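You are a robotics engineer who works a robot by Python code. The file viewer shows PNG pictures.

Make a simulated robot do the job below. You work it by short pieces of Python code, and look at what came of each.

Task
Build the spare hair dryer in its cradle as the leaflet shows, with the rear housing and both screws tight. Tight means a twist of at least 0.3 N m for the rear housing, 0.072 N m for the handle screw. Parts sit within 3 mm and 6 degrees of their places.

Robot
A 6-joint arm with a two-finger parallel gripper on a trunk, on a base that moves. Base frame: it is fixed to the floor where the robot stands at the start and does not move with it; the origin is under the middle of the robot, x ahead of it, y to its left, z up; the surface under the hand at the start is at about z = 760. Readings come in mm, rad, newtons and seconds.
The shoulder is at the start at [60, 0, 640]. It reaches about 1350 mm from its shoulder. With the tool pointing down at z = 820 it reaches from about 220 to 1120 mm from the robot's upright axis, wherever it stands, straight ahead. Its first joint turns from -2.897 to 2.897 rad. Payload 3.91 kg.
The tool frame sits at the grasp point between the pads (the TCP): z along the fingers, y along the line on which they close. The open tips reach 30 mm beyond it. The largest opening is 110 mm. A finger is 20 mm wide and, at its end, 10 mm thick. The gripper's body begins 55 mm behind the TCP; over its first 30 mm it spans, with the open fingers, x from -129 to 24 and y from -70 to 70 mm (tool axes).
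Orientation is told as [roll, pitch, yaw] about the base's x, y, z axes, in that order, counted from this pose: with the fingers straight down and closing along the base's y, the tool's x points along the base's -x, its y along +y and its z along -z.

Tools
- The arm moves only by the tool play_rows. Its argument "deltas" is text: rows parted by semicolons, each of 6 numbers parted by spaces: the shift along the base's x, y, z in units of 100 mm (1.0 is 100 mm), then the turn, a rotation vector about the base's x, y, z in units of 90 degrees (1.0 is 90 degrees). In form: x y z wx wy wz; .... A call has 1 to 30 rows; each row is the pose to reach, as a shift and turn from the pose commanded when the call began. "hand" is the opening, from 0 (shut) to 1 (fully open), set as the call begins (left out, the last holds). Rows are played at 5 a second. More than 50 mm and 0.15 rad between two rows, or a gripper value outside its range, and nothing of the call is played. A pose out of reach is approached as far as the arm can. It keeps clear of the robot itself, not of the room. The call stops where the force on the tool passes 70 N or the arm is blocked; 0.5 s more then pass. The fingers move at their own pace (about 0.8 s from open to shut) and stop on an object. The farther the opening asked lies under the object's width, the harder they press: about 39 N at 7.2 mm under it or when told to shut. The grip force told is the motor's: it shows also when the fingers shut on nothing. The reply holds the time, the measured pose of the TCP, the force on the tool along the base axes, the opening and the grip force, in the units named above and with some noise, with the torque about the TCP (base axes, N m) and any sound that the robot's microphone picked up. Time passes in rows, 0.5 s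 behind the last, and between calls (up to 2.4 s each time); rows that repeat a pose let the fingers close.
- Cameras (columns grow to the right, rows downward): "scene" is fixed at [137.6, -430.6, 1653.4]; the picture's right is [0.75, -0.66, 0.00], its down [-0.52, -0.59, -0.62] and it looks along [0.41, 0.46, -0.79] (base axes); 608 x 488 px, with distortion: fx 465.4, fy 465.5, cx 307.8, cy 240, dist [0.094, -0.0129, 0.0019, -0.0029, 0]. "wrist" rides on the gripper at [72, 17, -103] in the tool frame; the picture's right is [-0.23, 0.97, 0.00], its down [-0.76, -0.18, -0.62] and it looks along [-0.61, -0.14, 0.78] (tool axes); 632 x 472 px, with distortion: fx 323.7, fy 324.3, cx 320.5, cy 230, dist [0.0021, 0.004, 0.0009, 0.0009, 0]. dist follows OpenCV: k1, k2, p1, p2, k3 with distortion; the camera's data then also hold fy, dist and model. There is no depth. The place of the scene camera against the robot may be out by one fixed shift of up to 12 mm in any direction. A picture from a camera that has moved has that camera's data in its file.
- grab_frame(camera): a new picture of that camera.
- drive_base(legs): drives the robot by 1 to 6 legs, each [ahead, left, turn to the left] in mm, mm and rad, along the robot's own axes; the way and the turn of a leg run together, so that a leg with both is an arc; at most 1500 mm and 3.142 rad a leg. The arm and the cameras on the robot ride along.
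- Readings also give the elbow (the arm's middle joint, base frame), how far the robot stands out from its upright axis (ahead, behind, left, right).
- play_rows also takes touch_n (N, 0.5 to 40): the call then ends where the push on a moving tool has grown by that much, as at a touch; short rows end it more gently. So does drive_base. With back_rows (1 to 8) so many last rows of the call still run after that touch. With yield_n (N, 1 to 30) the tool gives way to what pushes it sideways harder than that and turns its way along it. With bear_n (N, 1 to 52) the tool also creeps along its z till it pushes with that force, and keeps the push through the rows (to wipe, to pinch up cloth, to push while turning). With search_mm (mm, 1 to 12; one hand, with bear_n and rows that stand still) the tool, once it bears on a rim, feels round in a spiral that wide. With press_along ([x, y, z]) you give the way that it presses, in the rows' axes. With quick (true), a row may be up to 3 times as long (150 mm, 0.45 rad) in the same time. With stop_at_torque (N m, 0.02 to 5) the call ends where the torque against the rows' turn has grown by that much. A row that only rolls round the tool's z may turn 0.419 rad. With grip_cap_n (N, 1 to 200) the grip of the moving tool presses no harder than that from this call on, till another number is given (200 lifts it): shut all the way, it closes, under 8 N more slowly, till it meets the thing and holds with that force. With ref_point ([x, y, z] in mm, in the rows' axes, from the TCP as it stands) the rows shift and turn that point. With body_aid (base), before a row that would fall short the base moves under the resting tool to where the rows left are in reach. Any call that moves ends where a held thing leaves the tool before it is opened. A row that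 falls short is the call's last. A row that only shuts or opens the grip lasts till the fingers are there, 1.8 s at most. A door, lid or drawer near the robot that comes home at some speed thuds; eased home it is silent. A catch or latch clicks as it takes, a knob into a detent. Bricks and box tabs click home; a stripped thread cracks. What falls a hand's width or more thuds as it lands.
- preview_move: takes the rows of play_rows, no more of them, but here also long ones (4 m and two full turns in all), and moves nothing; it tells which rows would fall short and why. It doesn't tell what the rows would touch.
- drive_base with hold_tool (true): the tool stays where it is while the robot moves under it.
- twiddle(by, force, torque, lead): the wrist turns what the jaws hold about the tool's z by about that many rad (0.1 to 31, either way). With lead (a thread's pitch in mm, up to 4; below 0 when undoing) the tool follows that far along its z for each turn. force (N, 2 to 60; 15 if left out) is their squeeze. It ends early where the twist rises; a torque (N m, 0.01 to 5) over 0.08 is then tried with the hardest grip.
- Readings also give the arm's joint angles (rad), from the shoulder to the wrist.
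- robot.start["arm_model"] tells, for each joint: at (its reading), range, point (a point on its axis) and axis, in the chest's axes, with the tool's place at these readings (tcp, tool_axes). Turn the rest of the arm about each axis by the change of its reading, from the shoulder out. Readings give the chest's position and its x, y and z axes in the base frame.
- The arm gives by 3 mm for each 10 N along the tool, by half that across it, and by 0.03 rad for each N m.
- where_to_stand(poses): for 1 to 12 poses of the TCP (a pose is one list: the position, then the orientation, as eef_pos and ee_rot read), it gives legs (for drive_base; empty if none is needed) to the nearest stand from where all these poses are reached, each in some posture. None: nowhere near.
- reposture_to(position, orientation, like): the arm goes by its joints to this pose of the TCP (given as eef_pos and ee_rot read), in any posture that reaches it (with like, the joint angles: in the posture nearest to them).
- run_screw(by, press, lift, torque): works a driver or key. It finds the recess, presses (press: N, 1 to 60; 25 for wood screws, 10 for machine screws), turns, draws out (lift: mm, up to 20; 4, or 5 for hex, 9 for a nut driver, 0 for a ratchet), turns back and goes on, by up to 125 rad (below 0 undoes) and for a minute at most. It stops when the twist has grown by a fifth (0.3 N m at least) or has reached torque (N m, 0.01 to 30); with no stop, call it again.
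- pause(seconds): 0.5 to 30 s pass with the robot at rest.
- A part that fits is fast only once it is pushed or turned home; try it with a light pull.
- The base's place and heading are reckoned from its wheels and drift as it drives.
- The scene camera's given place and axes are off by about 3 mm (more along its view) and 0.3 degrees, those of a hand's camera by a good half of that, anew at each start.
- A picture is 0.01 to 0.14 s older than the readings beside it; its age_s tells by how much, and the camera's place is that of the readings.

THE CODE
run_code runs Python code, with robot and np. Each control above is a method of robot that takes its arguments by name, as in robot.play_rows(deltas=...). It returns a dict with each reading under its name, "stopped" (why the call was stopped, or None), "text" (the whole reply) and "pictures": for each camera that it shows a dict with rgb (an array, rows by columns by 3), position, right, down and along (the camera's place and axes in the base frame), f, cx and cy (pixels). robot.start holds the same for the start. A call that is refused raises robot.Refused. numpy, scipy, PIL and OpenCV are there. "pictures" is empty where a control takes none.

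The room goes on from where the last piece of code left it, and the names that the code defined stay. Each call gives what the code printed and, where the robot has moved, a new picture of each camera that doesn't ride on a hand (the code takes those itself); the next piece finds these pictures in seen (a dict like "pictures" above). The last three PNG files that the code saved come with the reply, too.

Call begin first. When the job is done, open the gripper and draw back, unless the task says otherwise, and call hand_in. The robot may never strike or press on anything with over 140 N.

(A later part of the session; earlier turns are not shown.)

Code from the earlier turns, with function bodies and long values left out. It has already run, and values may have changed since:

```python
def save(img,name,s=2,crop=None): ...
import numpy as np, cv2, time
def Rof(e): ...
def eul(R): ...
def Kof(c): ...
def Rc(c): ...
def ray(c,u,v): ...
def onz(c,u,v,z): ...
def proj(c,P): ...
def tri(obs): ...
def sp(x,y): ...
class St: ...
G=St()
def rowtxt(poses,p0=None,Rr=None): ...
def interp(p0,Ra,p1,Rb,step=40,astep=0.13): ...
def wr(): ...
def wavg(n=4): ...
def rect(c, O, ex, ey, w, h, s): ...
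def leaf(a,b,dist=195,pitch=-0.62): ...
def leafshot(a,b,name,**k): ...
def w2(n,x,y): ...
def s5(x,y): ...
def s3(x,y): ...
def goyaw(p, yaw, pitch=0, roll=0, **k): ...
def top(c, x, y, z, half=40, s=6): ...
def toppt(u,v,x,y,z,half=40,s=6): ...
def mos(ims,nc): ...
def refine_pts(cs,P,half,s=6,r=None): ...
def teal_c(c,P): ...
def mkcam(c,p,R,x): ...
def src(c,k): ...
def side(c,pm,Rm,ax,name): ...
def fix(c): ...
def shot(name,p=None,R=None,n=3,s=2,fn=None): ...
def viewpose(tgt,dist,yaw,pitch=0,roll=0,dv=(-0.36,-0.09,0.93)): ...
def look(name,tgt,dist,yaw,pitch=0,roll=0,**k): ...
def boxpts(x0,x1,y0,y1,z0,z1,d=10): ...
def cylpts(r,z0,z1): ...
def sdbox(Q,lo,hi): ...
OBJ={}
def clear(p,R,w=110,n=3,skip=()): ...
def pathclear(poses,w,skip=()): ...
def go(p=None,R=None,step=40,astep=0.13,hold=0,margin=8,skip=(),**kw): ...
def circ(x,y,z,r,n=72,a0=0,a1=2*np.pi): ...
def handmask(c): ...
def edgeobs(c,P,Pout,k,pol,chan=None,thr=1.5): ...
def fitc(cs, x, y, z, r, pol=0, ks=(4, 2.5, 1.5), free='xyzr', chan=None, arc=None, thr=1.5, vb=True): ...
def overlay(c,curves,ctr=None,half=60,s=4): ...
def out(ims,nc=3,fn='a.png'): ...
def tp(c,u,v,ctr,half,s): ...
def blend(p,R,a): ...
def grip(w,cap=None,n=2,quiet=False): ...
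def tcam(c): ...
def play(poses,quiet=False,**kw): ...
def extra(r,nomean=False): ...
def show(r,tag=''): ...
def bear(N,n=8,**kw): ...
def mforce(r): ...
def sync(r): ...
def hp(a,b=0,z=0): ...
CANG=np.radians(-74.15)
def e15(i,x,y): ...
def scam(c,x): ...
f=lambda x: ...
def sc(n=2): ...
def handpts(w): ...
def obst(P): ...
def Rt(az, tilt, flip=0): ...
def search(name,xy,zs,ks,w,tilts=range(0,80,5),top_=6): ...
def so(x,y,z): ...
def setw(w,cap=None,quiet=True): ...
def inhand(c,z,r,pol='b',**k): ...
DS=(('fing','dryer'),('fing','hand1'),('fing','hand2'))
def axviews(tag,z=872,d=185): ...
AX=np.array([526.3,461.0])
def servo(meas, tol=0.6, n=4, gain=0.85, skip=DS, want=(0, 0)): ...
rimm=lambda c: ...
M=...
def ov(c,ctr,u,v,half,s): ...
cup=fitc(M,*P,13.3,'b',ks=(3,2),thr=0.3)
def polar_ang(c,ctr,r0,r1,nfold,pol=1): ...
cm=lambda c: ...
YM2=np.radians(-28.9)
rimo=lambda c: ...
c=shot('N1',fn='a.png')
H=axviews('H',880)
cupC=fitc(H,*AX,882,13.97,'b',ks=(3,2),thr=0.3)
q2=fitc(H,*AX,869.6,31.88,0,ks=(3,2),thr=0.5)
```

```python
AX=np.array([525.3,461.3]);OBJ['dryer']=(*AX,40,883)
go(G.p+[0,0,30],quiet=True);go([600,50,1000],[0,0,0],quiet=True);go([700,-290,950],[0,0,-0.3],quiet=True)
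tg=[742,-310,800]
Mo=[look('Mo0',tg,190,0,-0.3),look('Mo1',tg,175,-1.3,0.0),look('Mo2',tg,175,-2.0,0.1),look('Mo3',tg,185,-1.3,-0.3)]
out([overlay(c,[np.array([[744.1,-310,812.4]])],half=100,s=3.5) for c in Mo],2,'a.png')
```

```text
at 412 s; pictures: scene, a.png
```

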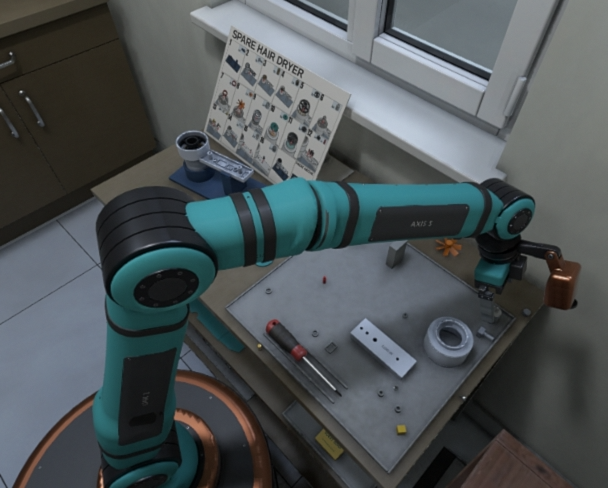

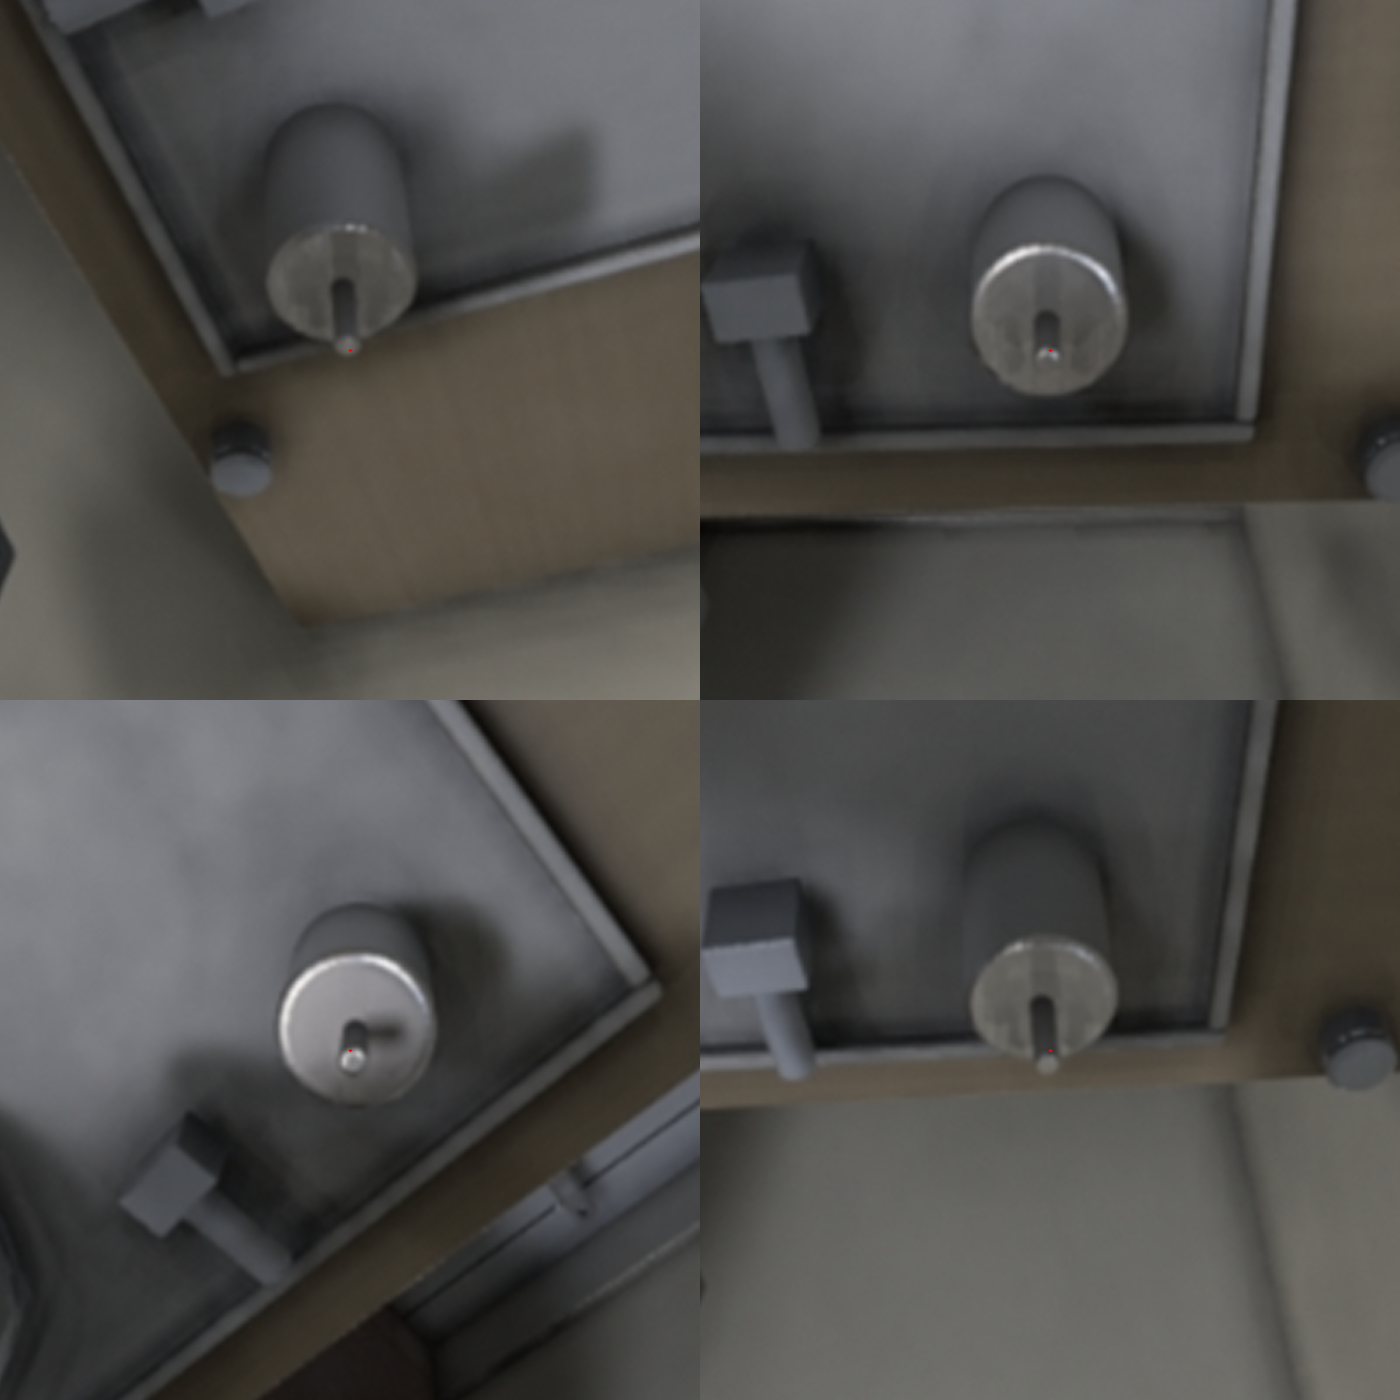

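```python
ct=[744.1,-310,812.4]
P,rs=tri([ov(Mo[0],ct,341,284,100,3.5),ov(Mo[1],ct,349,320,100,3.5),ov(Mo[2],ct,357,329,100,3.5),ov(Mo[3],ct,344,298,100,3.5)]);print(P,rs)
print(tri([ov(Mo[0],ct,347,346,100,3.5),ov(Mo[1],ct,348,357,100,3.5),ov(Mo[2],ct,352,362,100,3.5),ov(Mo[3],ct,347,365,100,3.5)]))
mo=fitc(Mo,*P,12,-1,ks=(3,2),chan=[1,0.5,-1])
ci=fitc(H,*cupC[:3],12.5,1,ks=(2,1.5),thr=0.3)
cb=fitc([M[1],H[0]][:1],cup[0],cup[1],768,12.4,-1,ks=(4,2),free='z',arc='far')
out([overlay(c,[circ(*mo,36)],half=50,s=4) for c in Mo],4,'a.png')
```

```text
[ 743.9  -311.23  797.98] [array([-1.2,  1.5]), array([-0.4, -0.5]), array([-0.3, -0.5]), array([-0.5, -0.9])]
(array([ 743.48, -310.96,  813.25]), [array([-1. ,  1.8]), array([-0.8,  0.6]), array([-0.4, -0.6]), array([-0.3, -1.8])])
circle [ 743.92 -311.64  798.94   11.5 ] n 240 mad 0.44
circle [524.7  461.67 881.71  12.8 ] n 167 mad 0.35
circle [594.88  34.82 768.34  12.4 ] n 22 mad 0.32
at 412 s; pictures: a.png
```

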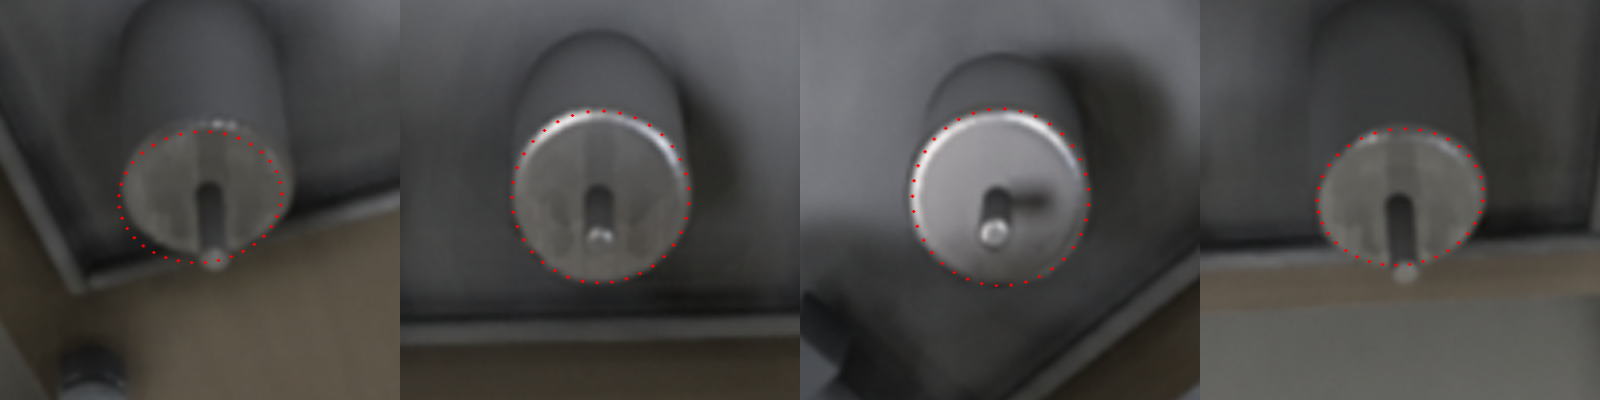

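```python
del OBJ['motor']
go([mo[0],mo[1],870],[0,0,CANG],quiet=True,hand=33/110);setw(33)
go([mo[0],mo[1],838],quiet=True,step=15)
mm=lambda c:fitc([c],*mo,-1,free='xy',ks=(4,2),chan=[1,0.5,-1],vb=False)[:3]
c,d=servo(mm,tol=1.0)
r=go([G.p[0],G.p[1],820],step=3,touch_n=4)
c,d=servo(mm,tol=0.8,n=2)
grip(0,22,n=6)
c=shot('Mo5');inhand(c,-d[2],11.5,-1,free='xy',ks=(3,2),chan=[1,0.5,-1])
r=go(G.p+[0,0,15],step=5,touch_n=8)
r=go(G.p+[-30,0,100],hold=1)
c=shot('Mo6',fn='a.png');t=tcam(c);q=inhand(c,-d[2],11.5,-1,free='xy',ks=(3,2),chan=[1,0.5,-1]);q2=inhand(c,-d[2]-33.5,11.9,0,free='xy',ks=(3,2),arc='near',thr=0.5)
out([overlay(t,[circ(*q,36),circ(*q2,36)],half=60,s=6)],1,'b.png');dM=d.copy()
```

```text
servo [-1.09  0.62 39.11]
  servo [ 1.03 -0.38 38.83]
  servo [ 0.07  0.42 38.11]
 t418 p [744.2, -311.4, 818.9] e [0.002, 0.005, -1.288] F [-0.4, -0.2, 0.0] T [-0.01, 0.01, -0.01] w 33.2 gf 0.1 | 
  servo [ 0.42  1.3  20.11]
  servo [-0.34 -0.31 20.31]
 t420 p [744.4, -311.5, 819.6] e [0.001, 0.008, -1.295] F [-0.3, 0.1, -0.4] T [0.0, 0.04, 0.0] w 22.6 gf 22.5 | mean force: [0.07, 0.01, -0.16]
circle [  1.22  -0.22 -20.31  11.5 ] n 34 mad 0.21
 t421 p [744.8, -309.4, 835.3] e [0.001, 0.008, -1.295] F [-0.9, 1.1, -0.8] T [0.02, 0.01, 0.0] w 22.6 gf 22.7 | 
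 t422 p [714.8, -310.7, 932.4] e [0.001, 0.008, -1.295] F [-0.5, 0.1, -0.3] T [-0.02, 0.0, -0.02] w 22.6 gf 23.1 | 
circle [  1.17  -0.25 -20.31  11.5 ] n 20 mad 0.14
circle [  1.28  -0.09 -53.81  11.9 ] n 30 mad 0.20
at 422 s; pictures: scene, a.png, b.png
```

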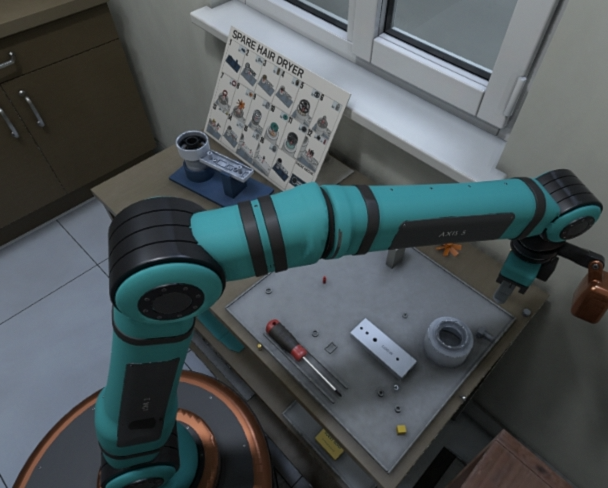

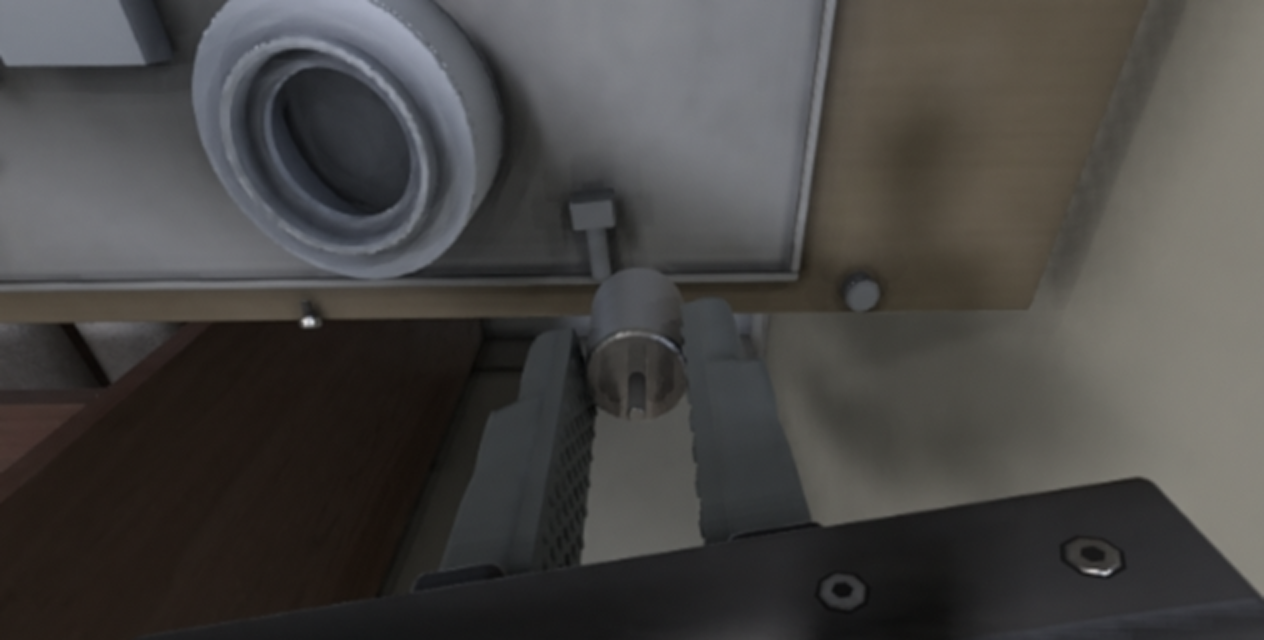

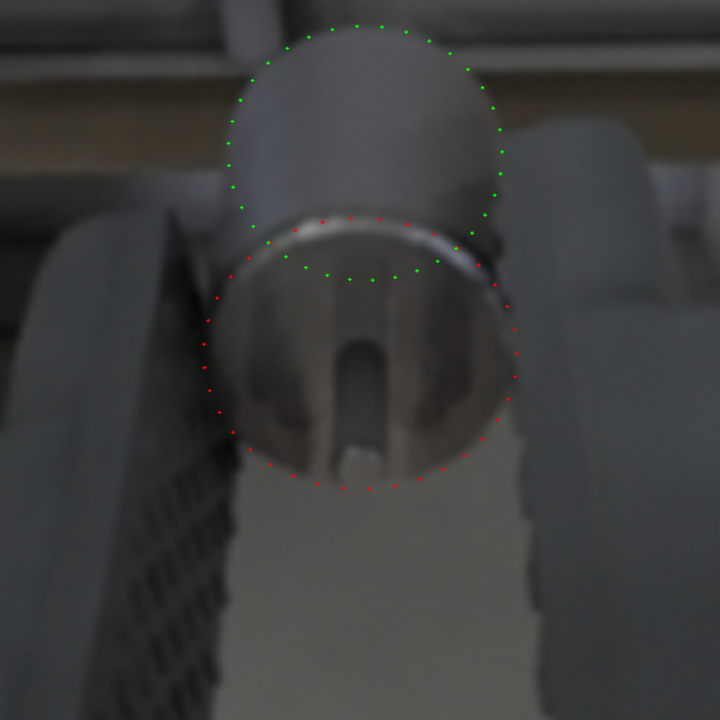

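```python
go([600,50,1000],quiet=True);go([*AX,1000],[0,0,CANG],quiet=True);go([AX[0]-0.8,AX[1]+1.2,942],quiet=True,hold=1,step=20)
def cupm(c,vb=True):
    q=fitc([c],*AX,880.5,38.27,'b',free='xyz',ks=(4,2),vb=False)
    z=0.5*(q[2]+880.5); q=fitc([c],q[0],q[1],z,38.27,'b',free='xy',ks=(2,),vb=False)
    k=fitc([c],q[0],q[1],z+1.8,14.05,'b',free='xy',ks=(3,2),thr=0.3,arc='near',vb=False)
    if vb: print('   rim',q,'cup',k)
    c['k']=k;c['q']=q
    return 0.5*(k[:3]+q[:3])
c,d=servo(cupm,want=(-1.2,-0.2),tol=0.6)
out([overlay(c,[circ(*c['k'],36),circ(*c['q'])],half=100,s=4)],1,'b.png')
```

```text
rim [525.52 461.13 880.96  38.27] cup [526.49 462.   882.76  14.05]
  servo [-3.73  0.85 61.45]
   rim [525.51 460.82 881.17  38.27] cup [525.29 462.1  882.97  14.05]
  servo [-0.6   0.06 60.98]
   rim [525.27 460.82 880.73  38.27] cup [524.81 461.87 882.53  14.05]
  servo [ 0.43 -0.73 59.81]
   rim [525.04 461.5  881.28  38.27] cup [524.71 462.97 883.08  14.05]
  servo [-0.82 -0.62 60.41]
at 432 s; pictures: scene, b.png
```

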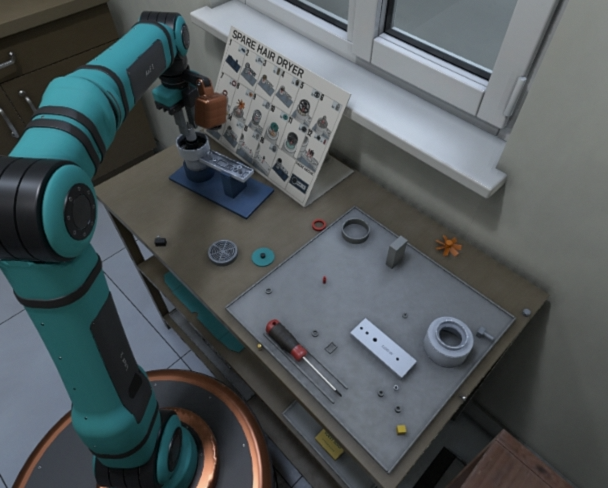

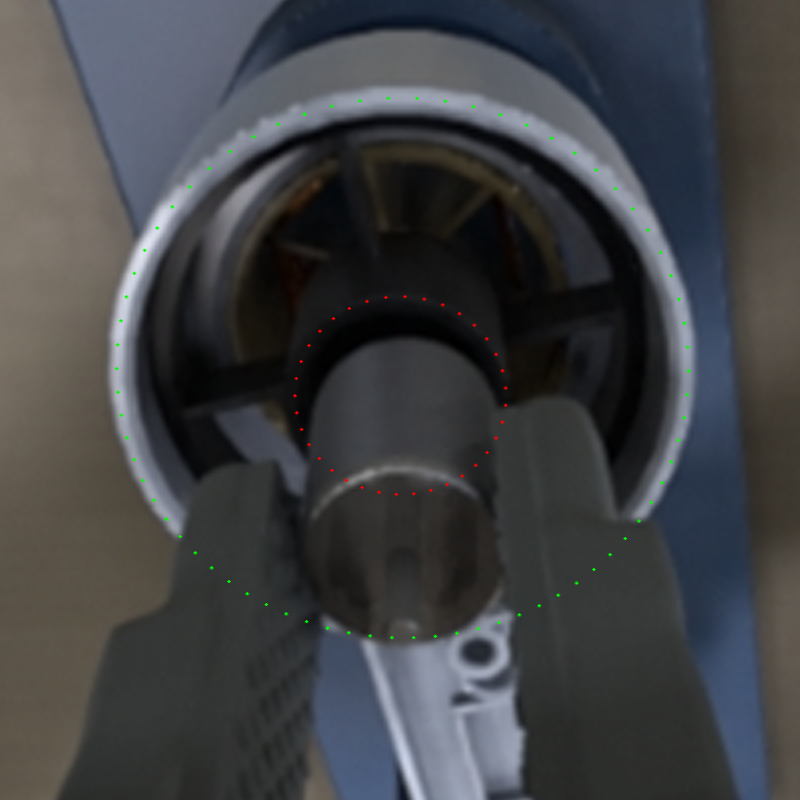

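```python
r=go([G.p[0],G.p[1],908],step=2,touch_n=4,skip=DS)
c=shot('Mo7',fn='a.png');print(c['P']);inhand(c,-20.3,11.5,-1,free='xy',ks=(3,2),chan=[1,0.5,-1])
```

```text
t436 p [526.8, 462.3, 912.9] e [-0.004, -0.005, -1.295] F [-0.3, -0.2, -0.4] T [-0.02, -0.02, 0.03] w 22.6 gf 23.2 | stopped in row 18: TOUCH
[526.69 461.78 912.83]
circle [  1.18  -0.19 -20.3   11.5 ] n 30 mad 0.56
at 436 s; pictures: scene, a.png
```

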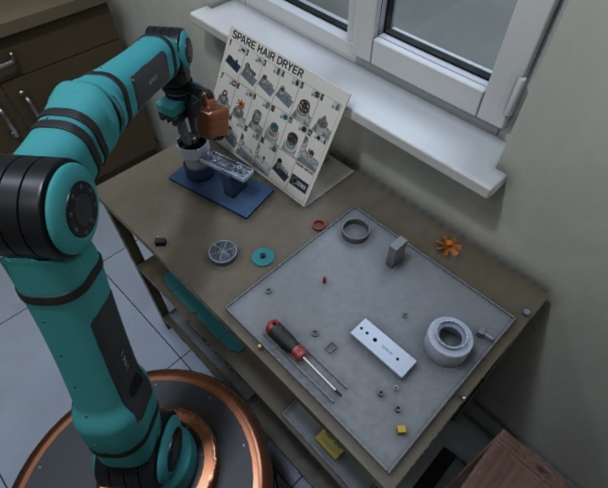

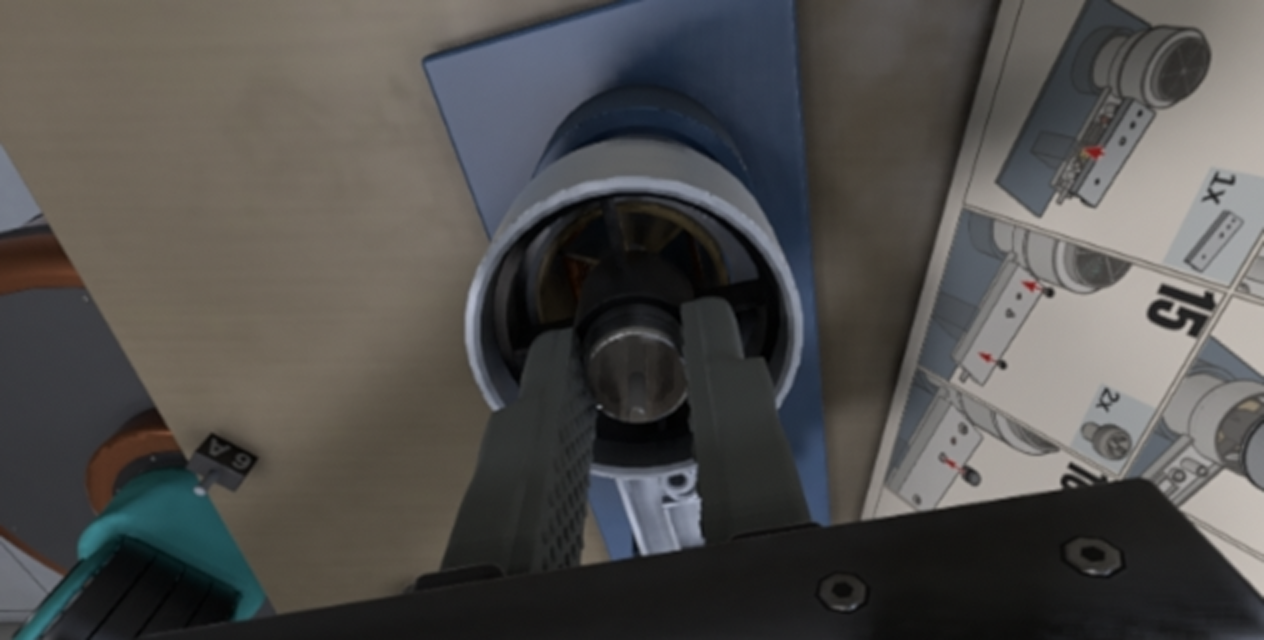

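```python
setw(30);go(G.p+[0,0,4.5],skip=DS,quiet=True,hold=1)
grip(0,25,n=5);z0=G.last['eef_pos'][2]
r=bear(10,8)
go(G.p+[0,0,2.7],skip=DS,quiet=True)
setw(31,quiet=False)
r=go(G.p+[0,0,25],step=8,skip=DS,touch_n=5)
OBJ['dryer']=(*AX,40,883);OBJ['shaft']=(*AX,12,908);DS=DS+(('fing','shaft'),)
r=go([*AX,975],step=20,skip=DS,quiet=True);setw(100,200)
H=axviews('H',895)
moC=fitc(H,*AX,892,11.5,-1,ks=(3,2),chan=[.5,.5,0],thr=0.5);q3=fitc(H,*AX,880.4,38.25,'b')
out([overlay(c,[circ(*moC,36),circ(*q3)],half=90,s=3) for c in H],3)
go([560,200,1000],[0,0,0.4],quiet=True)
tg=[646,120,765]
Rg=[look('R0',tg,175,0,0.0),look('R1',tg,170,-1.3,0.1),look('R2',tg,190,-0.5,-0.35)]
rg=fitc(Rg,646,120,765,16.5,-1,ks=(6,3,2),chan=[1,-1,0],arc='far');rgi=fitc(Rg,*rg[:3],12.5,1,ks=(4,2),chan=[1,-1,0],arc='near')
out([overlay(c,[circ(*rg,36),circ(*rgi,36)],half=50,s=5) for c in Rg],3,'b.png')
```

```text
t439 p [526.7, 463.1, 917.4] e [-0.002, -0.005, -1.297] F [-1.1, -0.1, 0.6] T [-0.04, 0.01, 0.01] w 22.6 gf 22.4 | mean force: [-0.37, -0.06, 0.53]
 t441 p [526.5, 463.0, 917.4] e [0.0, -0.003, -1.297] F [-1.7, -0.1, 10.7] T [0.04, 0.03, 0.01] w 22.6 gf 22.1 | mean force: [-1.1, -0.51, 8.81]
 t442 p [526.6, 463.2, 917.5] e [-0.004, -0.005, -1.297] F [-0.2, -0.1, 0.1] T [0.01, -0.02, -0.03] w 30.6 gf 0.0 | mean force: [-0.12, -0.04, -0.1]
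 t444 p [526.0, 462.3, 942.0] e [-0.004, -0.005, -1.297] F [-0.2, -0.7, -0.4] T [-0.03, 0.03, -0.02] w 30.6 gf 0.1 | 
circle [526.35 461.22 893.22  11.3 ] n 210 mad 0.30
circle [525.16 461.59 881.64  38.05] n 216 mad 0.24
circle [647.12 119.76 766.67  16.8 ] n 118 mad 0.26
circle [647.08 119.71 766.56  12.33] n 119 mad 0.44
at 461 s; pictures: scene, a.png, b.png
```

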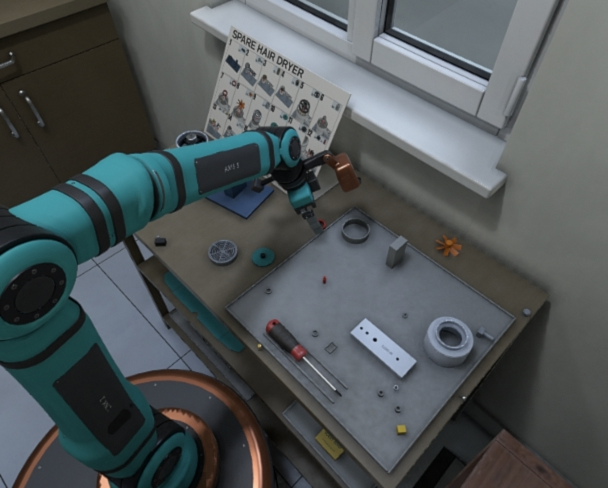

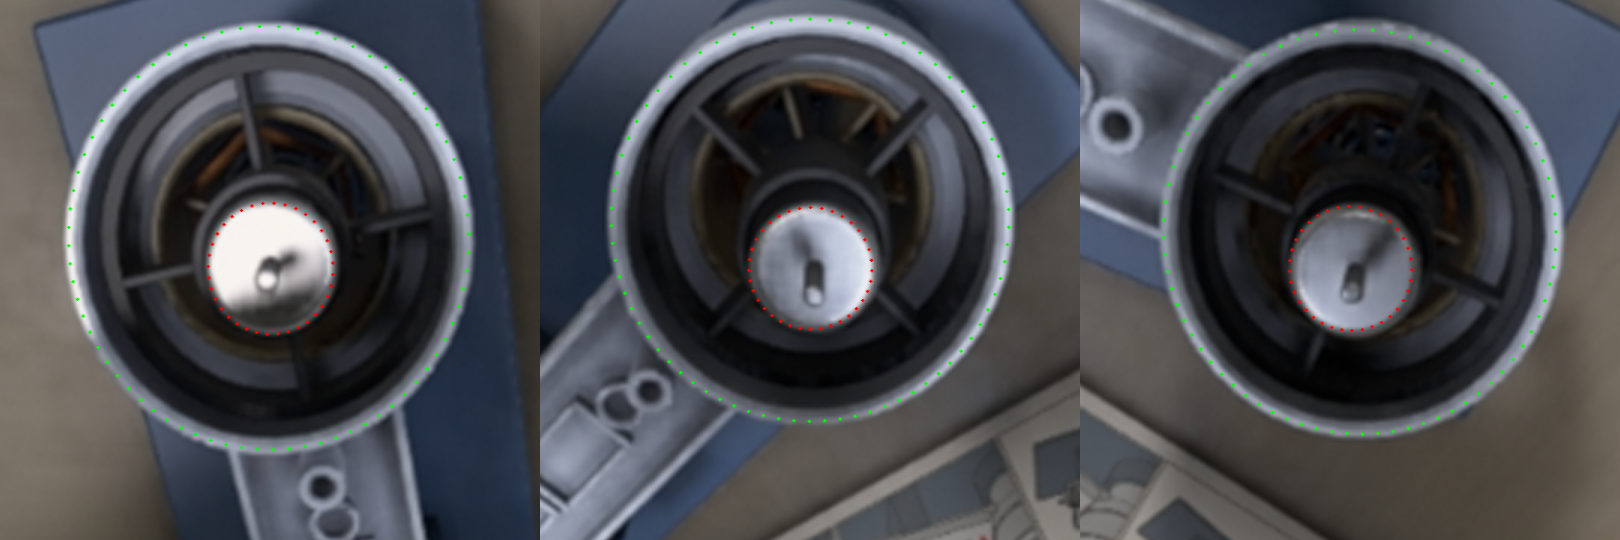

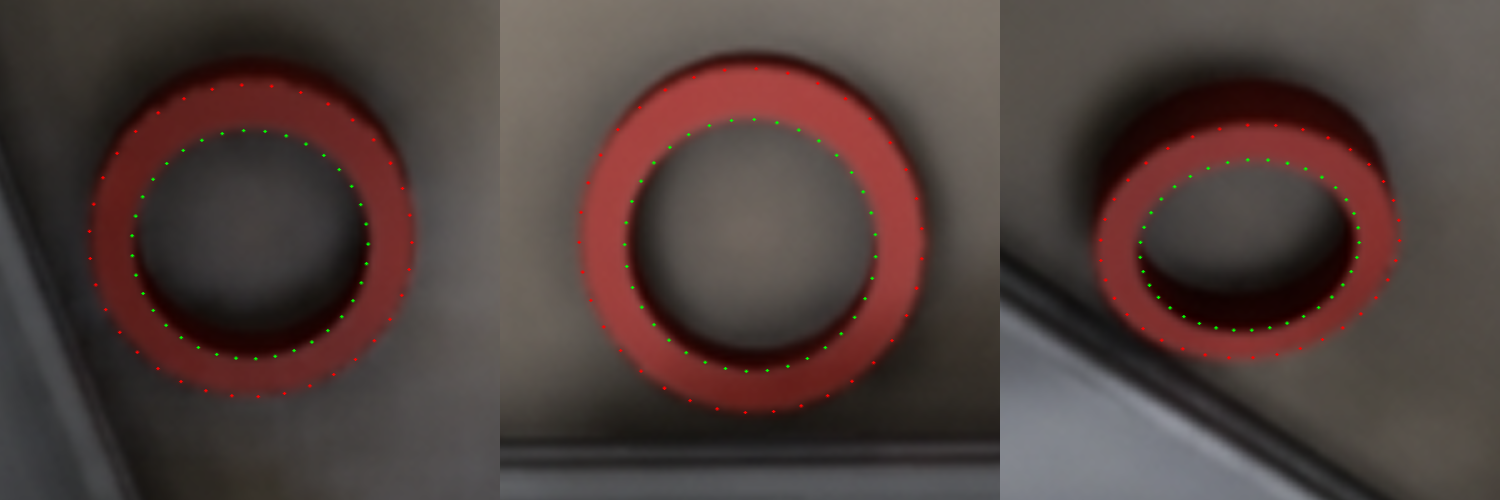

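```python
YR=np.radians(-86)
go([rg[0],rg[1],850],[0,0,YR],quiet=True,hand=43/110);setw(43)
go([rg[0],rg[1],805],quiet=True,step=15)
rm=lambda c:fitc([c],*rgi,0,free='xy',ks=(5,2.5),chan=[1,-1,0],arc='near',vb=False)[:3]
c,d=servo(rm,tol=0.9)
r=go([G.p[0],G.p[1],786],step=2,touch_n=3);ztab=r['eef_pos'][2]-30
go(G.p+[0,0,1.0],quiet=True,hold=1)
c=shot('R4');print(c['R'].T@(rm(c)-c['P']),c['P'])
grip(0,15,n=6)
r=go(G.p+[0,0,12],step=4,touch_n=8)
r=go(G.p+[0,0,60],hold=1)
c=shot('R6',fn='a.png');t=tcam(c)
q=inhand(c,-24.3,12.33,0,free='xy',ks=(3,2),chan=[1,-1,0],arc='near');q2=inhand(c,-24.3,16.8,-1,free='xy',ks=(3,2),chan=[1,-1,0],arc='far')
out([overlay(t,[circ(*q,36),circ(*q2,36)],half=60,s=6)],1,'b.png')
```

```text
servo [ 0.08 -0.73 38.24]
 t468 p [646.7, 117.4, 790.6] e [0.004, -0.002, -1.504] F [1.0, 1.6, 1.2] T [0.03, 0.04, 0.0] w 43.1 gf 0.1 | stopped in row 10: TOUCH
[ 1.28 -0.38 23.5 ] [647.12 119.1  790.07]
 t471 p [646.6, 118.9, 791.4] e [0.004, -0.004, -1.504] F [-0.3, -0.2, 0.1] T [0.02, -0.02, 0.0] w 33.2 gf 15.2 | mean force: [0.0, -0.02, 0.07]
 t472 p [646.0, 119.9, 804.0] e [0.004, -0.004, -1.504] F [0.8, 0.0, -0.1] T [0.0, -0.03, 0.0] w 33.2 gf 15.2 | 
 t473 p [645.1, 120.1, 862.8] e [0.004, -0.004, -1.504] F [1.3, 0.5, 0.2] T [0.0, 0.02, 0.0] w 33.2 gf 15.4 | 
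circle [ -0.22  -0.02 -24.3   12.33] n 36 mad 0.28
circle [ -0.13  -0.09 -24.3   16.8 ] n 22 mad 0.06
at 473 s; pictures: scene, a.png, b.png
```

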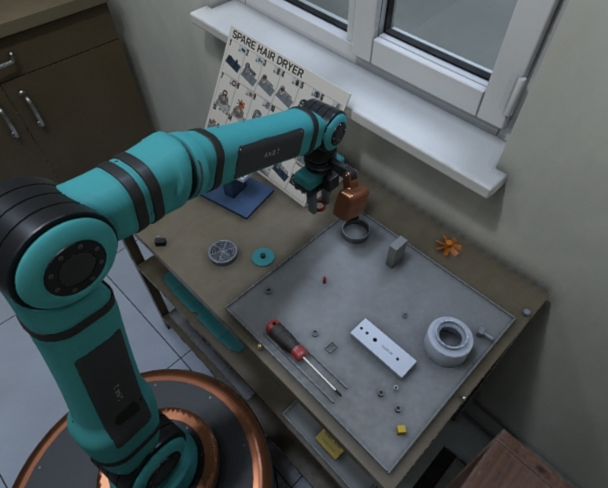

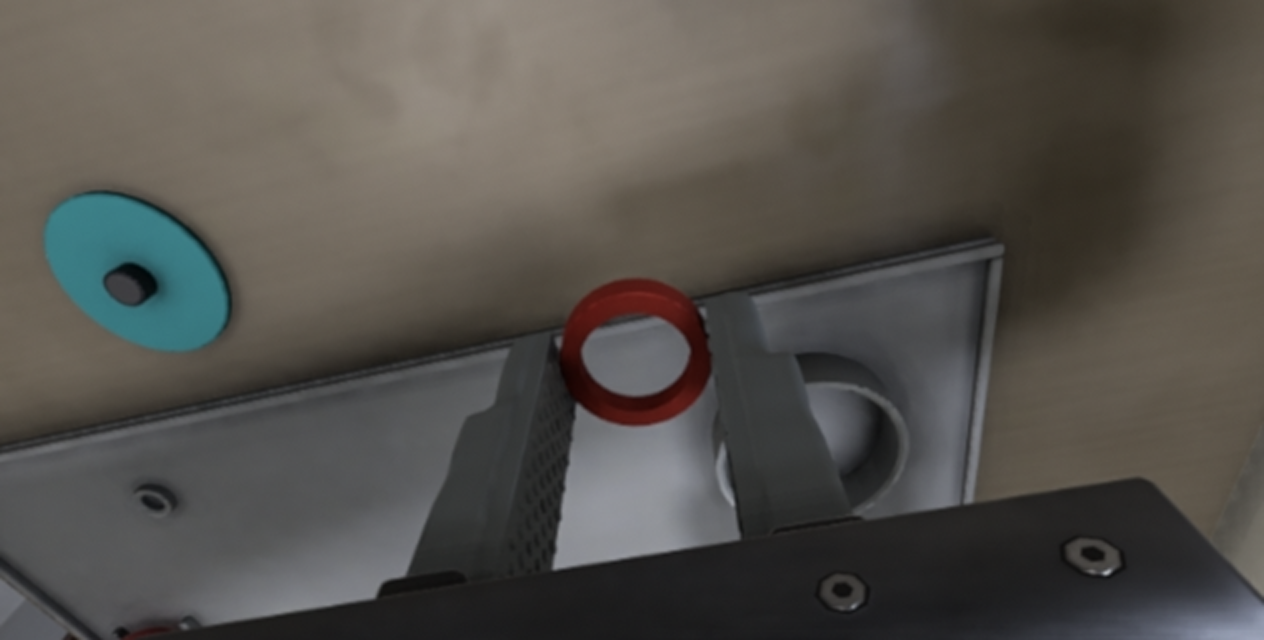

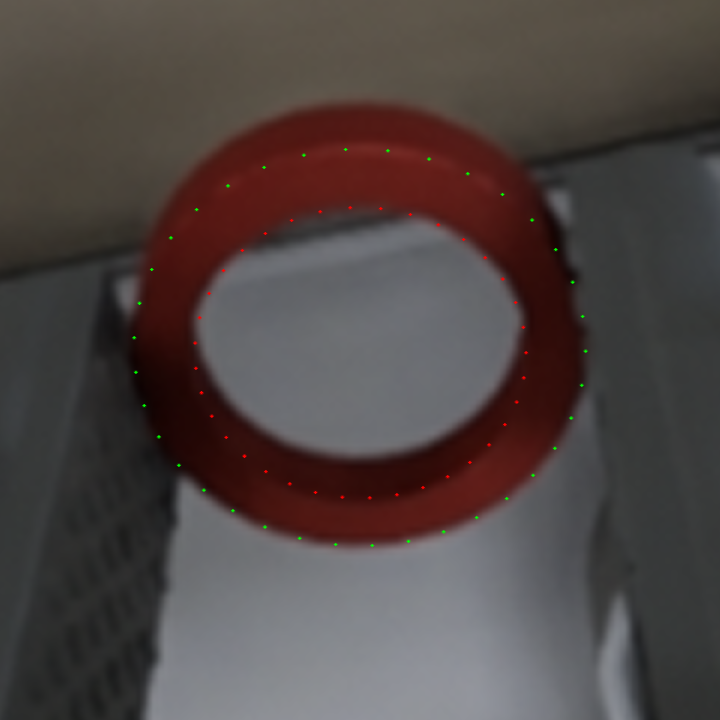

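```python
go(G.p+[-20,0,110],quiet=True);go([*AX,985],[0,0,CANG],quiet=True);go([525.8,461.4,946],quiet=True,hold=1,step=20,skip=DS)
def motm(c,vb=True):
    q=fitc([c],*AX,880.5,38.27,'b',free='xyz',ks=(4,2),vb=False)
    z=0.5*(q[2]+880.5); q=fitc([c],q[0],q[1],z,38.27,'b',free='xy',ks=(2,),vb=False)
    if vb: print('   rim',q)
    c['q']=q; return np.r_[q[:2]+MOFF,z+11.8]
MOFF=np.array([0.6,-0.2])
c,d=servo(motm,want=(0.2,0),tol=0.7)
P=motm(c,0);out([overlay(c,[circ(*P,11.8,36),circ(P[0],P[1],P[2]+14.3,2,12),circ(*c['q'])],half=60,s=7)],1,'b.png')
```

```text
rim [526.09 461.3  880.69  38.27]
  servo [ 1.05  0.84 51.78]
   rim [525.42 461.59 880.87  38.27]
  servo [ 0.11 -0.31 51.91]
at 478 s; pictures: scene, b.png
```

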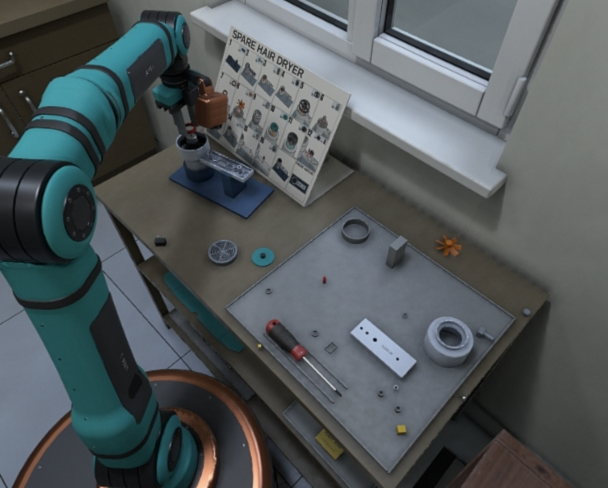

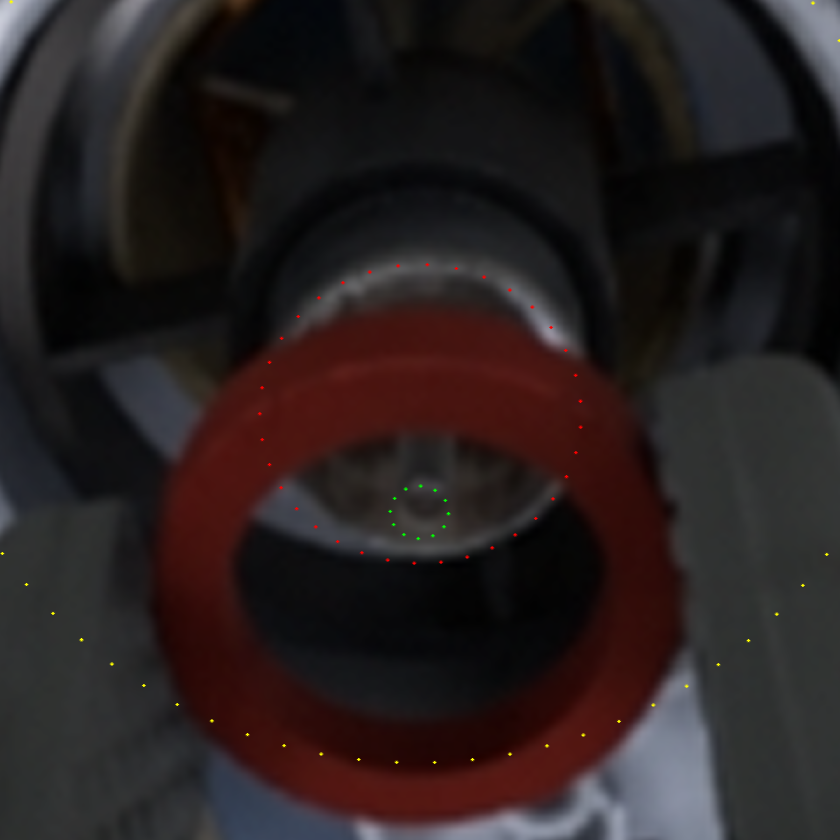

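```python
MOFF=np.array([0.55,0.2])
go([G.p[0],G.p[1],927],quiet=True,hold=1,step=6,skip=DS)
c,d=servo(motm,want=(0.2,0),tol=0.5)
r=go([G.p[0],G.p[1],908],step=1.5,touch_n=4,skip=DS)
c=shot('R7');print(c['P']);t=tcam(c)
q=inhand(c,-24.3,16.8,-1,free='xy',ks=(3,2),chan=[1,-1,0],arc='far')
out([overlay(t,[circ(*q,36)],half=60,s=6)],1,'b.png')
```

```text
rim [525.04 461.03 880.32  38.27]
  servo [-2.43 -1.06 34.27]
Traceback (most recent call last):
  File "code70", line 4, in <module>
    c,d=servo(motm,want=(0.2,0),tol=0.5)
        ~~~~~^^^^^^^^^^^^^^^^^^^^^^^^^^^
  File "code52", line 9, in servo
    go(G.p+G.R@np.r_[e_*gain,0],hold=1,quiet=True,skip=skip)
    ~~^^^^^^^^^^^^^^^^^^^^^^^^^^^^^^^^^^^^^^^^^^^^^^^^^^^^^^
  File "code20", line 39, in go
    if m[0]<margin: raise RuntimeError('too close %s'%(m,))
                    ^^^^^^^^^^^^^^^^^^^^^^^^^^^^^^^^^^^^^^^
RuntimeError: too close (4.1, 'fing', 'shaft')
at 479 s; pictures: scene
```

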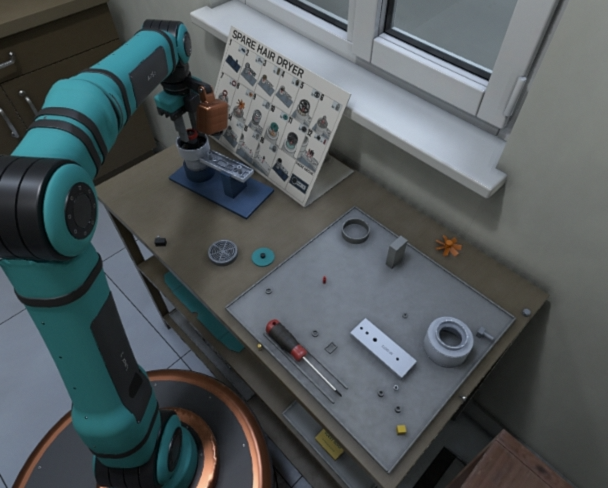

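```python
def servo(meas,tol=0.6,n=4,gain=0.85,skip=None,want=(0,0),**kw):
    a=G.alpha;G.alpha=0
    try:
      for i in range(n+1):
        c=shot('sv',n=2);d=c['R'].T@(meas(c)-c['P']);e_=d[:2]-want
        print('  servo',d)
        if np.linalg.norm(e_)<tol or i==n: break
        go(G.p+G.R@np.r_[e_*gain,0],hold=1,quiet=True,skip=DS if skip is None else skip,**kw)
    finally: G.alpha=a
    return c,d
G.alpha=0
go(G.p+[0,0,6],skip=DS,quiet=True,hold=1)
def truepos():
    c=shot('x',n=2);t=tcam(c);q=fitc([t],0,0,-(G.p[2]-880.5),38.27,'b',free='xyz',ks=(7,4,2),vb=False);return -q[:3]
def trial(tag,dz,n=6,**kw):
    P=[truepos()];Z=[G.p[2]]
    for i in range(n):
        go(G.p+[0,0,dz*(1 if i%2==0 else -1)],skip=DS,quiet=True,**kw);P.append(truepos());Z.append(G.p[2])
    P=np.array(P);P[:,2]-=Z;P-=P.mean(0);print(tag,'x',P[:,0],'y',P[:,1],'z',P[:,2])
trial('0.3',0.3,hold=1);trial('1',1,hold=1);trial('3',3,hold=1);trial('10',10,hold=1);trial('10 slow',10,step=1,hold=1);trial('10 touch',10,step=2,touch_n=5);trial('3 touch',3,step=0.5,touch_n=5)
```

```text
0.3 x [-0.41  0.12 -0.33 -0.36 -0.33  1.01  0.29] y [-0.35 -0.77 -0.3  -0.    0.27  0.58  0.58] z [-0.55 -0.2   0.68  0.64  0.38 -0.68 -0.27]
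1 x [ 0.27  0.41 -0.85 -0.11 -0.18  0.29  0.17] y [ 0.09  0.14  0.01 -0.03 -0.03 -0.16 -0.02] z [-0.07 -0.51  0.32 -0.55  0.15 -0.08  0.74]
3 x [-0.18  0.3  -0.2  -0.4  -0.13  0.47  0.13] y [ 0.45 -0.15 -0.66  0.25  0.41 -0.19 -0.12] z [ 0.   -0.01 -0.75 -0.07  0.08 -0.29  1.04]
10 x [-0.39  0.29 -0.12  0.29  0.03  0.23 -0.35] y [-0.36 -0.28  0.1   0.22  0.5  -0.43  0.24] z [ 1.07 -0.62  0.02 -0.27 -0.54 -0.19  0.52]
10 slow x [ 0.01  0.46 -0.29 -0.23  0.42 -0.36 -0.  ] y [-0.01 -0.71  0.08  0.23 -0.26 -0.01  0.67] z [ 0.97 -0.5   0.42 -0.4  -0.26 -0.17 -0.07]
10 touch x [ 0.13  0.05  0.18  0.09 -0.04 -0.03 -0.38] y [ 0.84  0.02  0.12 -0.12  0.41 -0.09 -1.18] z [-0.04 -0.27  0.76 -0.52  0.64 -0.98  0.42]
3 touch x [-0.51  0.89  0.51  0.43 -0.14 -0.48 -0.69] y [-0.93  0.16 -0.26  0.78  0.17 -0.43  0.52] z [ 0.22 -0.59  0.17 -1.    0.13  0.55  0.51]
at 528 s; pictures: scene
```

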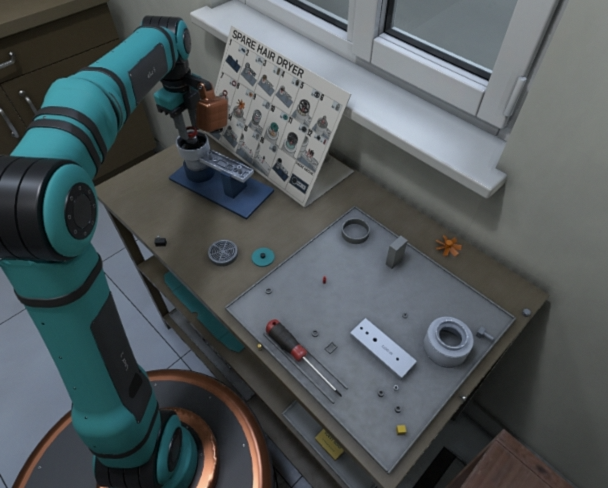

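```python
for N,n in ((2,1),(2,3),(4,2),(4,2)):
    go([G.p[0],G.p[1],960],skip=DS,quiet=True,hold=1)
    a=truepos();p0=G.p.copy();R_=G.R.copy();z0=G.last['eef_pos'][2]
    r=robot.play_rows(deltas='; '.join(['0 0 0 0 0 0']*n),bear_n=N);G.last=r;G.p=p0+[0,0,r['eef_pos'][2]-z0]
    b=truepos();print(N,n,b-a,r['eef_pos'],r['time_s'],extra(r))
```

```text
2 1 [ 0.05  0.01 -0.01] [527.4, 464.0, 962.0] 528.8 []
2 3 [ 0.48 -0.23 -2.73] [528.7, 463.0, 959.9] 530.3 ['mean force: [-0.28, -0.11, 0.09]']
4 2 [-0.13  0.6  -2.98] [529.5, 463.4, 959.2] 531.7 ['mean force: [0.29, 0.29, 0.01]']
4 2 [-0.14  0.83 -2.7 ] [528.8, 462.4, 958.3] 533.2 ['mean force: [-0.35, -0.34, -0.13]']
at 533 s; pictures: scene
```

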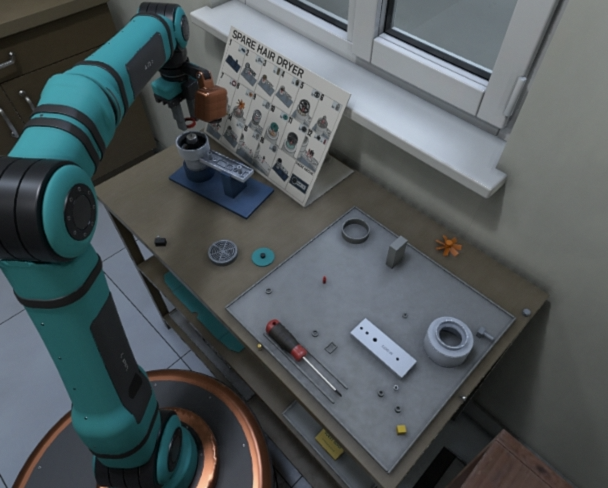

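```python
def servo(meas,want=(0,0),n=4,skip=None,tol=0.45,big=1.6,**kw):
    # running-mean centring: every move lands with a fresh error, so average the looks
    a=G.alpha;G.alpha=0;k=0;log=[]
    try:
      for i in range(n+4):
        c=shot('sv',n=2);d=c['R'].T@(meas(c)-c['P']);e_=d[:2]-want;log.append(d)
        k=1 if (np.linalg.norm(e_)>big and i<3) else k+1
        if i>=n-1 and (np.linalg.norm(e_)<tol*2 or i==n+3): 
            G.pend=G.R@np.r_[e_/k,0];break
        go(G.p+G.R@np.r_[e_/k,0]+[0,0,0.25*(-1)**i],hold=1,quiet=True,skip=DS if skip is None else skip,**kw)
    finally: G.alpha=a
    print('  servo',' '.join(str(x) for x in log))
    return c,d
def down(z,step=1.5,touch=4,**kw):
    p=G.p+getattr(G,'pend',0);G.pend=0;p[2]=z
    return go(p,step=step,touch_n=touch,skip=kw.pop('skip',DS),**kw)
G.alpha=0.25
go([G.p[0],G.p[1]-2,927.5],quiet=True,hold=1,step=6,skip=DS)
c,d=servo(lambda c:motm(c,0),want=(0.2,0))
r=down(908)
c=shot('R7');print(c['P']);t=tcam(c)
q=inhand(c,-24.3,16.8,-1,free='xy',ks=(3,2),chan=[1,-1,0],arc='far')
out([overlay(t,[circ(*q,36)],half=60,s=6)],1,'b.png')
```

```text
servo [ 1.12 -1.79 35.71] [-0.38  0.03 36.24] [ 0.39  0.28 35.9 ] [-0.43 -0.53 36.38]
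 t540 p [526.4, 461.4, 912.6] e [0.002, 0.0, -1.297] F [-0.6, 0.2, 1.2] T [-0.03, 0.0, -0.01] w 33.2 gf 15.2 | stopped in row 14: TOUCH
[526.05 461.48 913.17]
circle [  0.5   -0.17 -24.3   16.8 ] n 23 mad 0.01
at 540 s; pictures: scene, b.png
```

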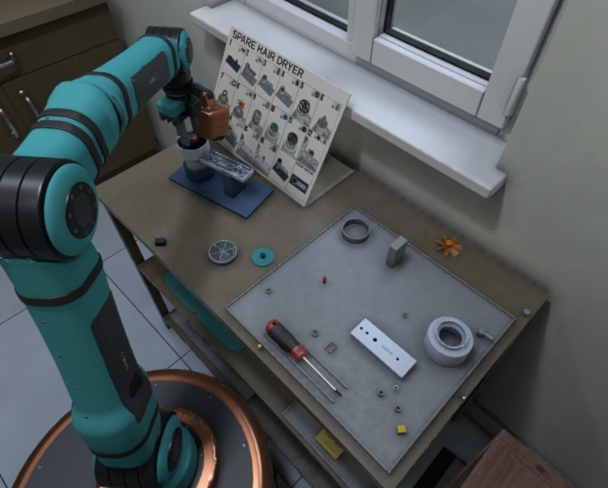

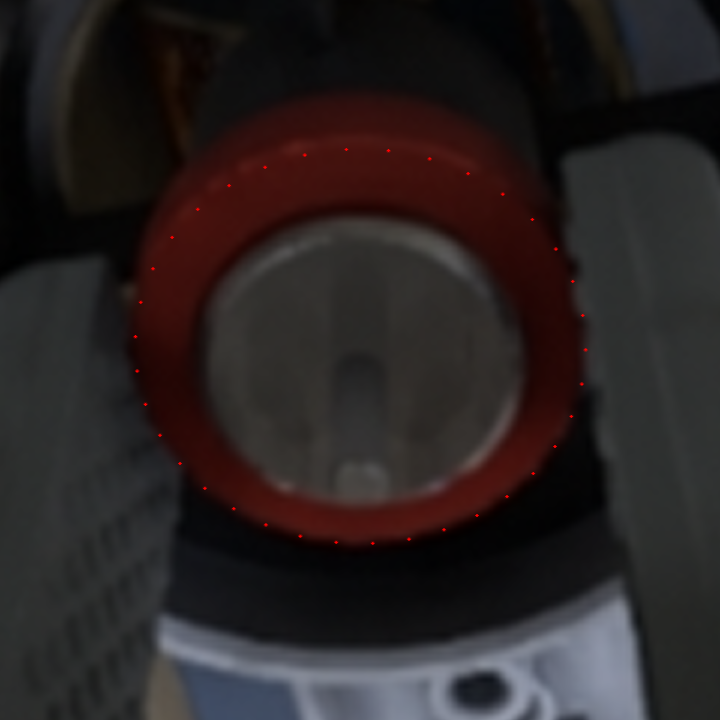

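```python
r=bear(12,8)
go(G.p+[0,0,3.3],skip=DS,quiet=True)
setw(41,quiet=False)
r=go(G.p+[0,0,25],step=8,skip=DS,touch_n=5)
r=go([*AX,975],step=20,skip=DS,quiet=True);setw(100,200)
H=axviews('H',895)
q=fitc(H,*AX,889,16.8,-1,ks=(4,2),chan=[1,-1,0],arc='far');q3=fitc(H,*AX,880.4,38.25,'b')
out([overlay(c,[circ(*q,36),circ(*q3)],half=60,s=4) for c in H],3)
go(G.p+[0,0,20],quiet=True);go([600,50,1000],[0,0,0],quiet=True);go([700,-140,960],[0,-0.3,0],quiet=True)
for p,R in (([740,-140,900],[0,-0.35,0]),([770,-150,890],[0,0,-1.3]),([770,-230,860],[0,0,1.45])):
    print(clear(np.array(p,float),Rof(R),100))
```

```text
t541 p [526.8, 460.3, 914.1] e [0.002, 0.001, -1.297] F [-2.4, -0.6, 13.8] T [0.03, 0.04, -0.02] w 33.2 gf 14.7 | mean force: [-1.12, -0.19, 9.9]
 t543 p [527.1, 460.1, 913.9] e [0.001, 0.0, -1.297] F [0.1, 0.3, -0.3] T [-0.04, 0.01, 0.01] w 41.4 gf 0.1 | mean force: [0.09, -0.02, -0.08]
 t545 p [528.5, 460.5, 937.8] e [0.001, 0.0, -1.297] F [-0.1, 0.4, 0.0] T [0.01, 0.02, 0.02] w 41.4 gf 0.1 | 
circle [526.49 461.77 890.04  16.93] n 120 mad 0.32
circle [525.47 461.65 879.88  38.36] n 216 mad 0.25
[(1.1, 'orange', 'sill'), (34.0, 'fing', 'p2'), (40.1, 'fing', 'p3')]
[(4.0, 'body', 'sill'), (5.2, 'fing', 'sill'), (32.3, 'wrist', 'sill')]
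[(0.4, 'orange', 'sill'), (37.6, 'body', 'sill'), (38.7, 'brk', 'sill')]
at 559 s; pictures: scene, a.png
```

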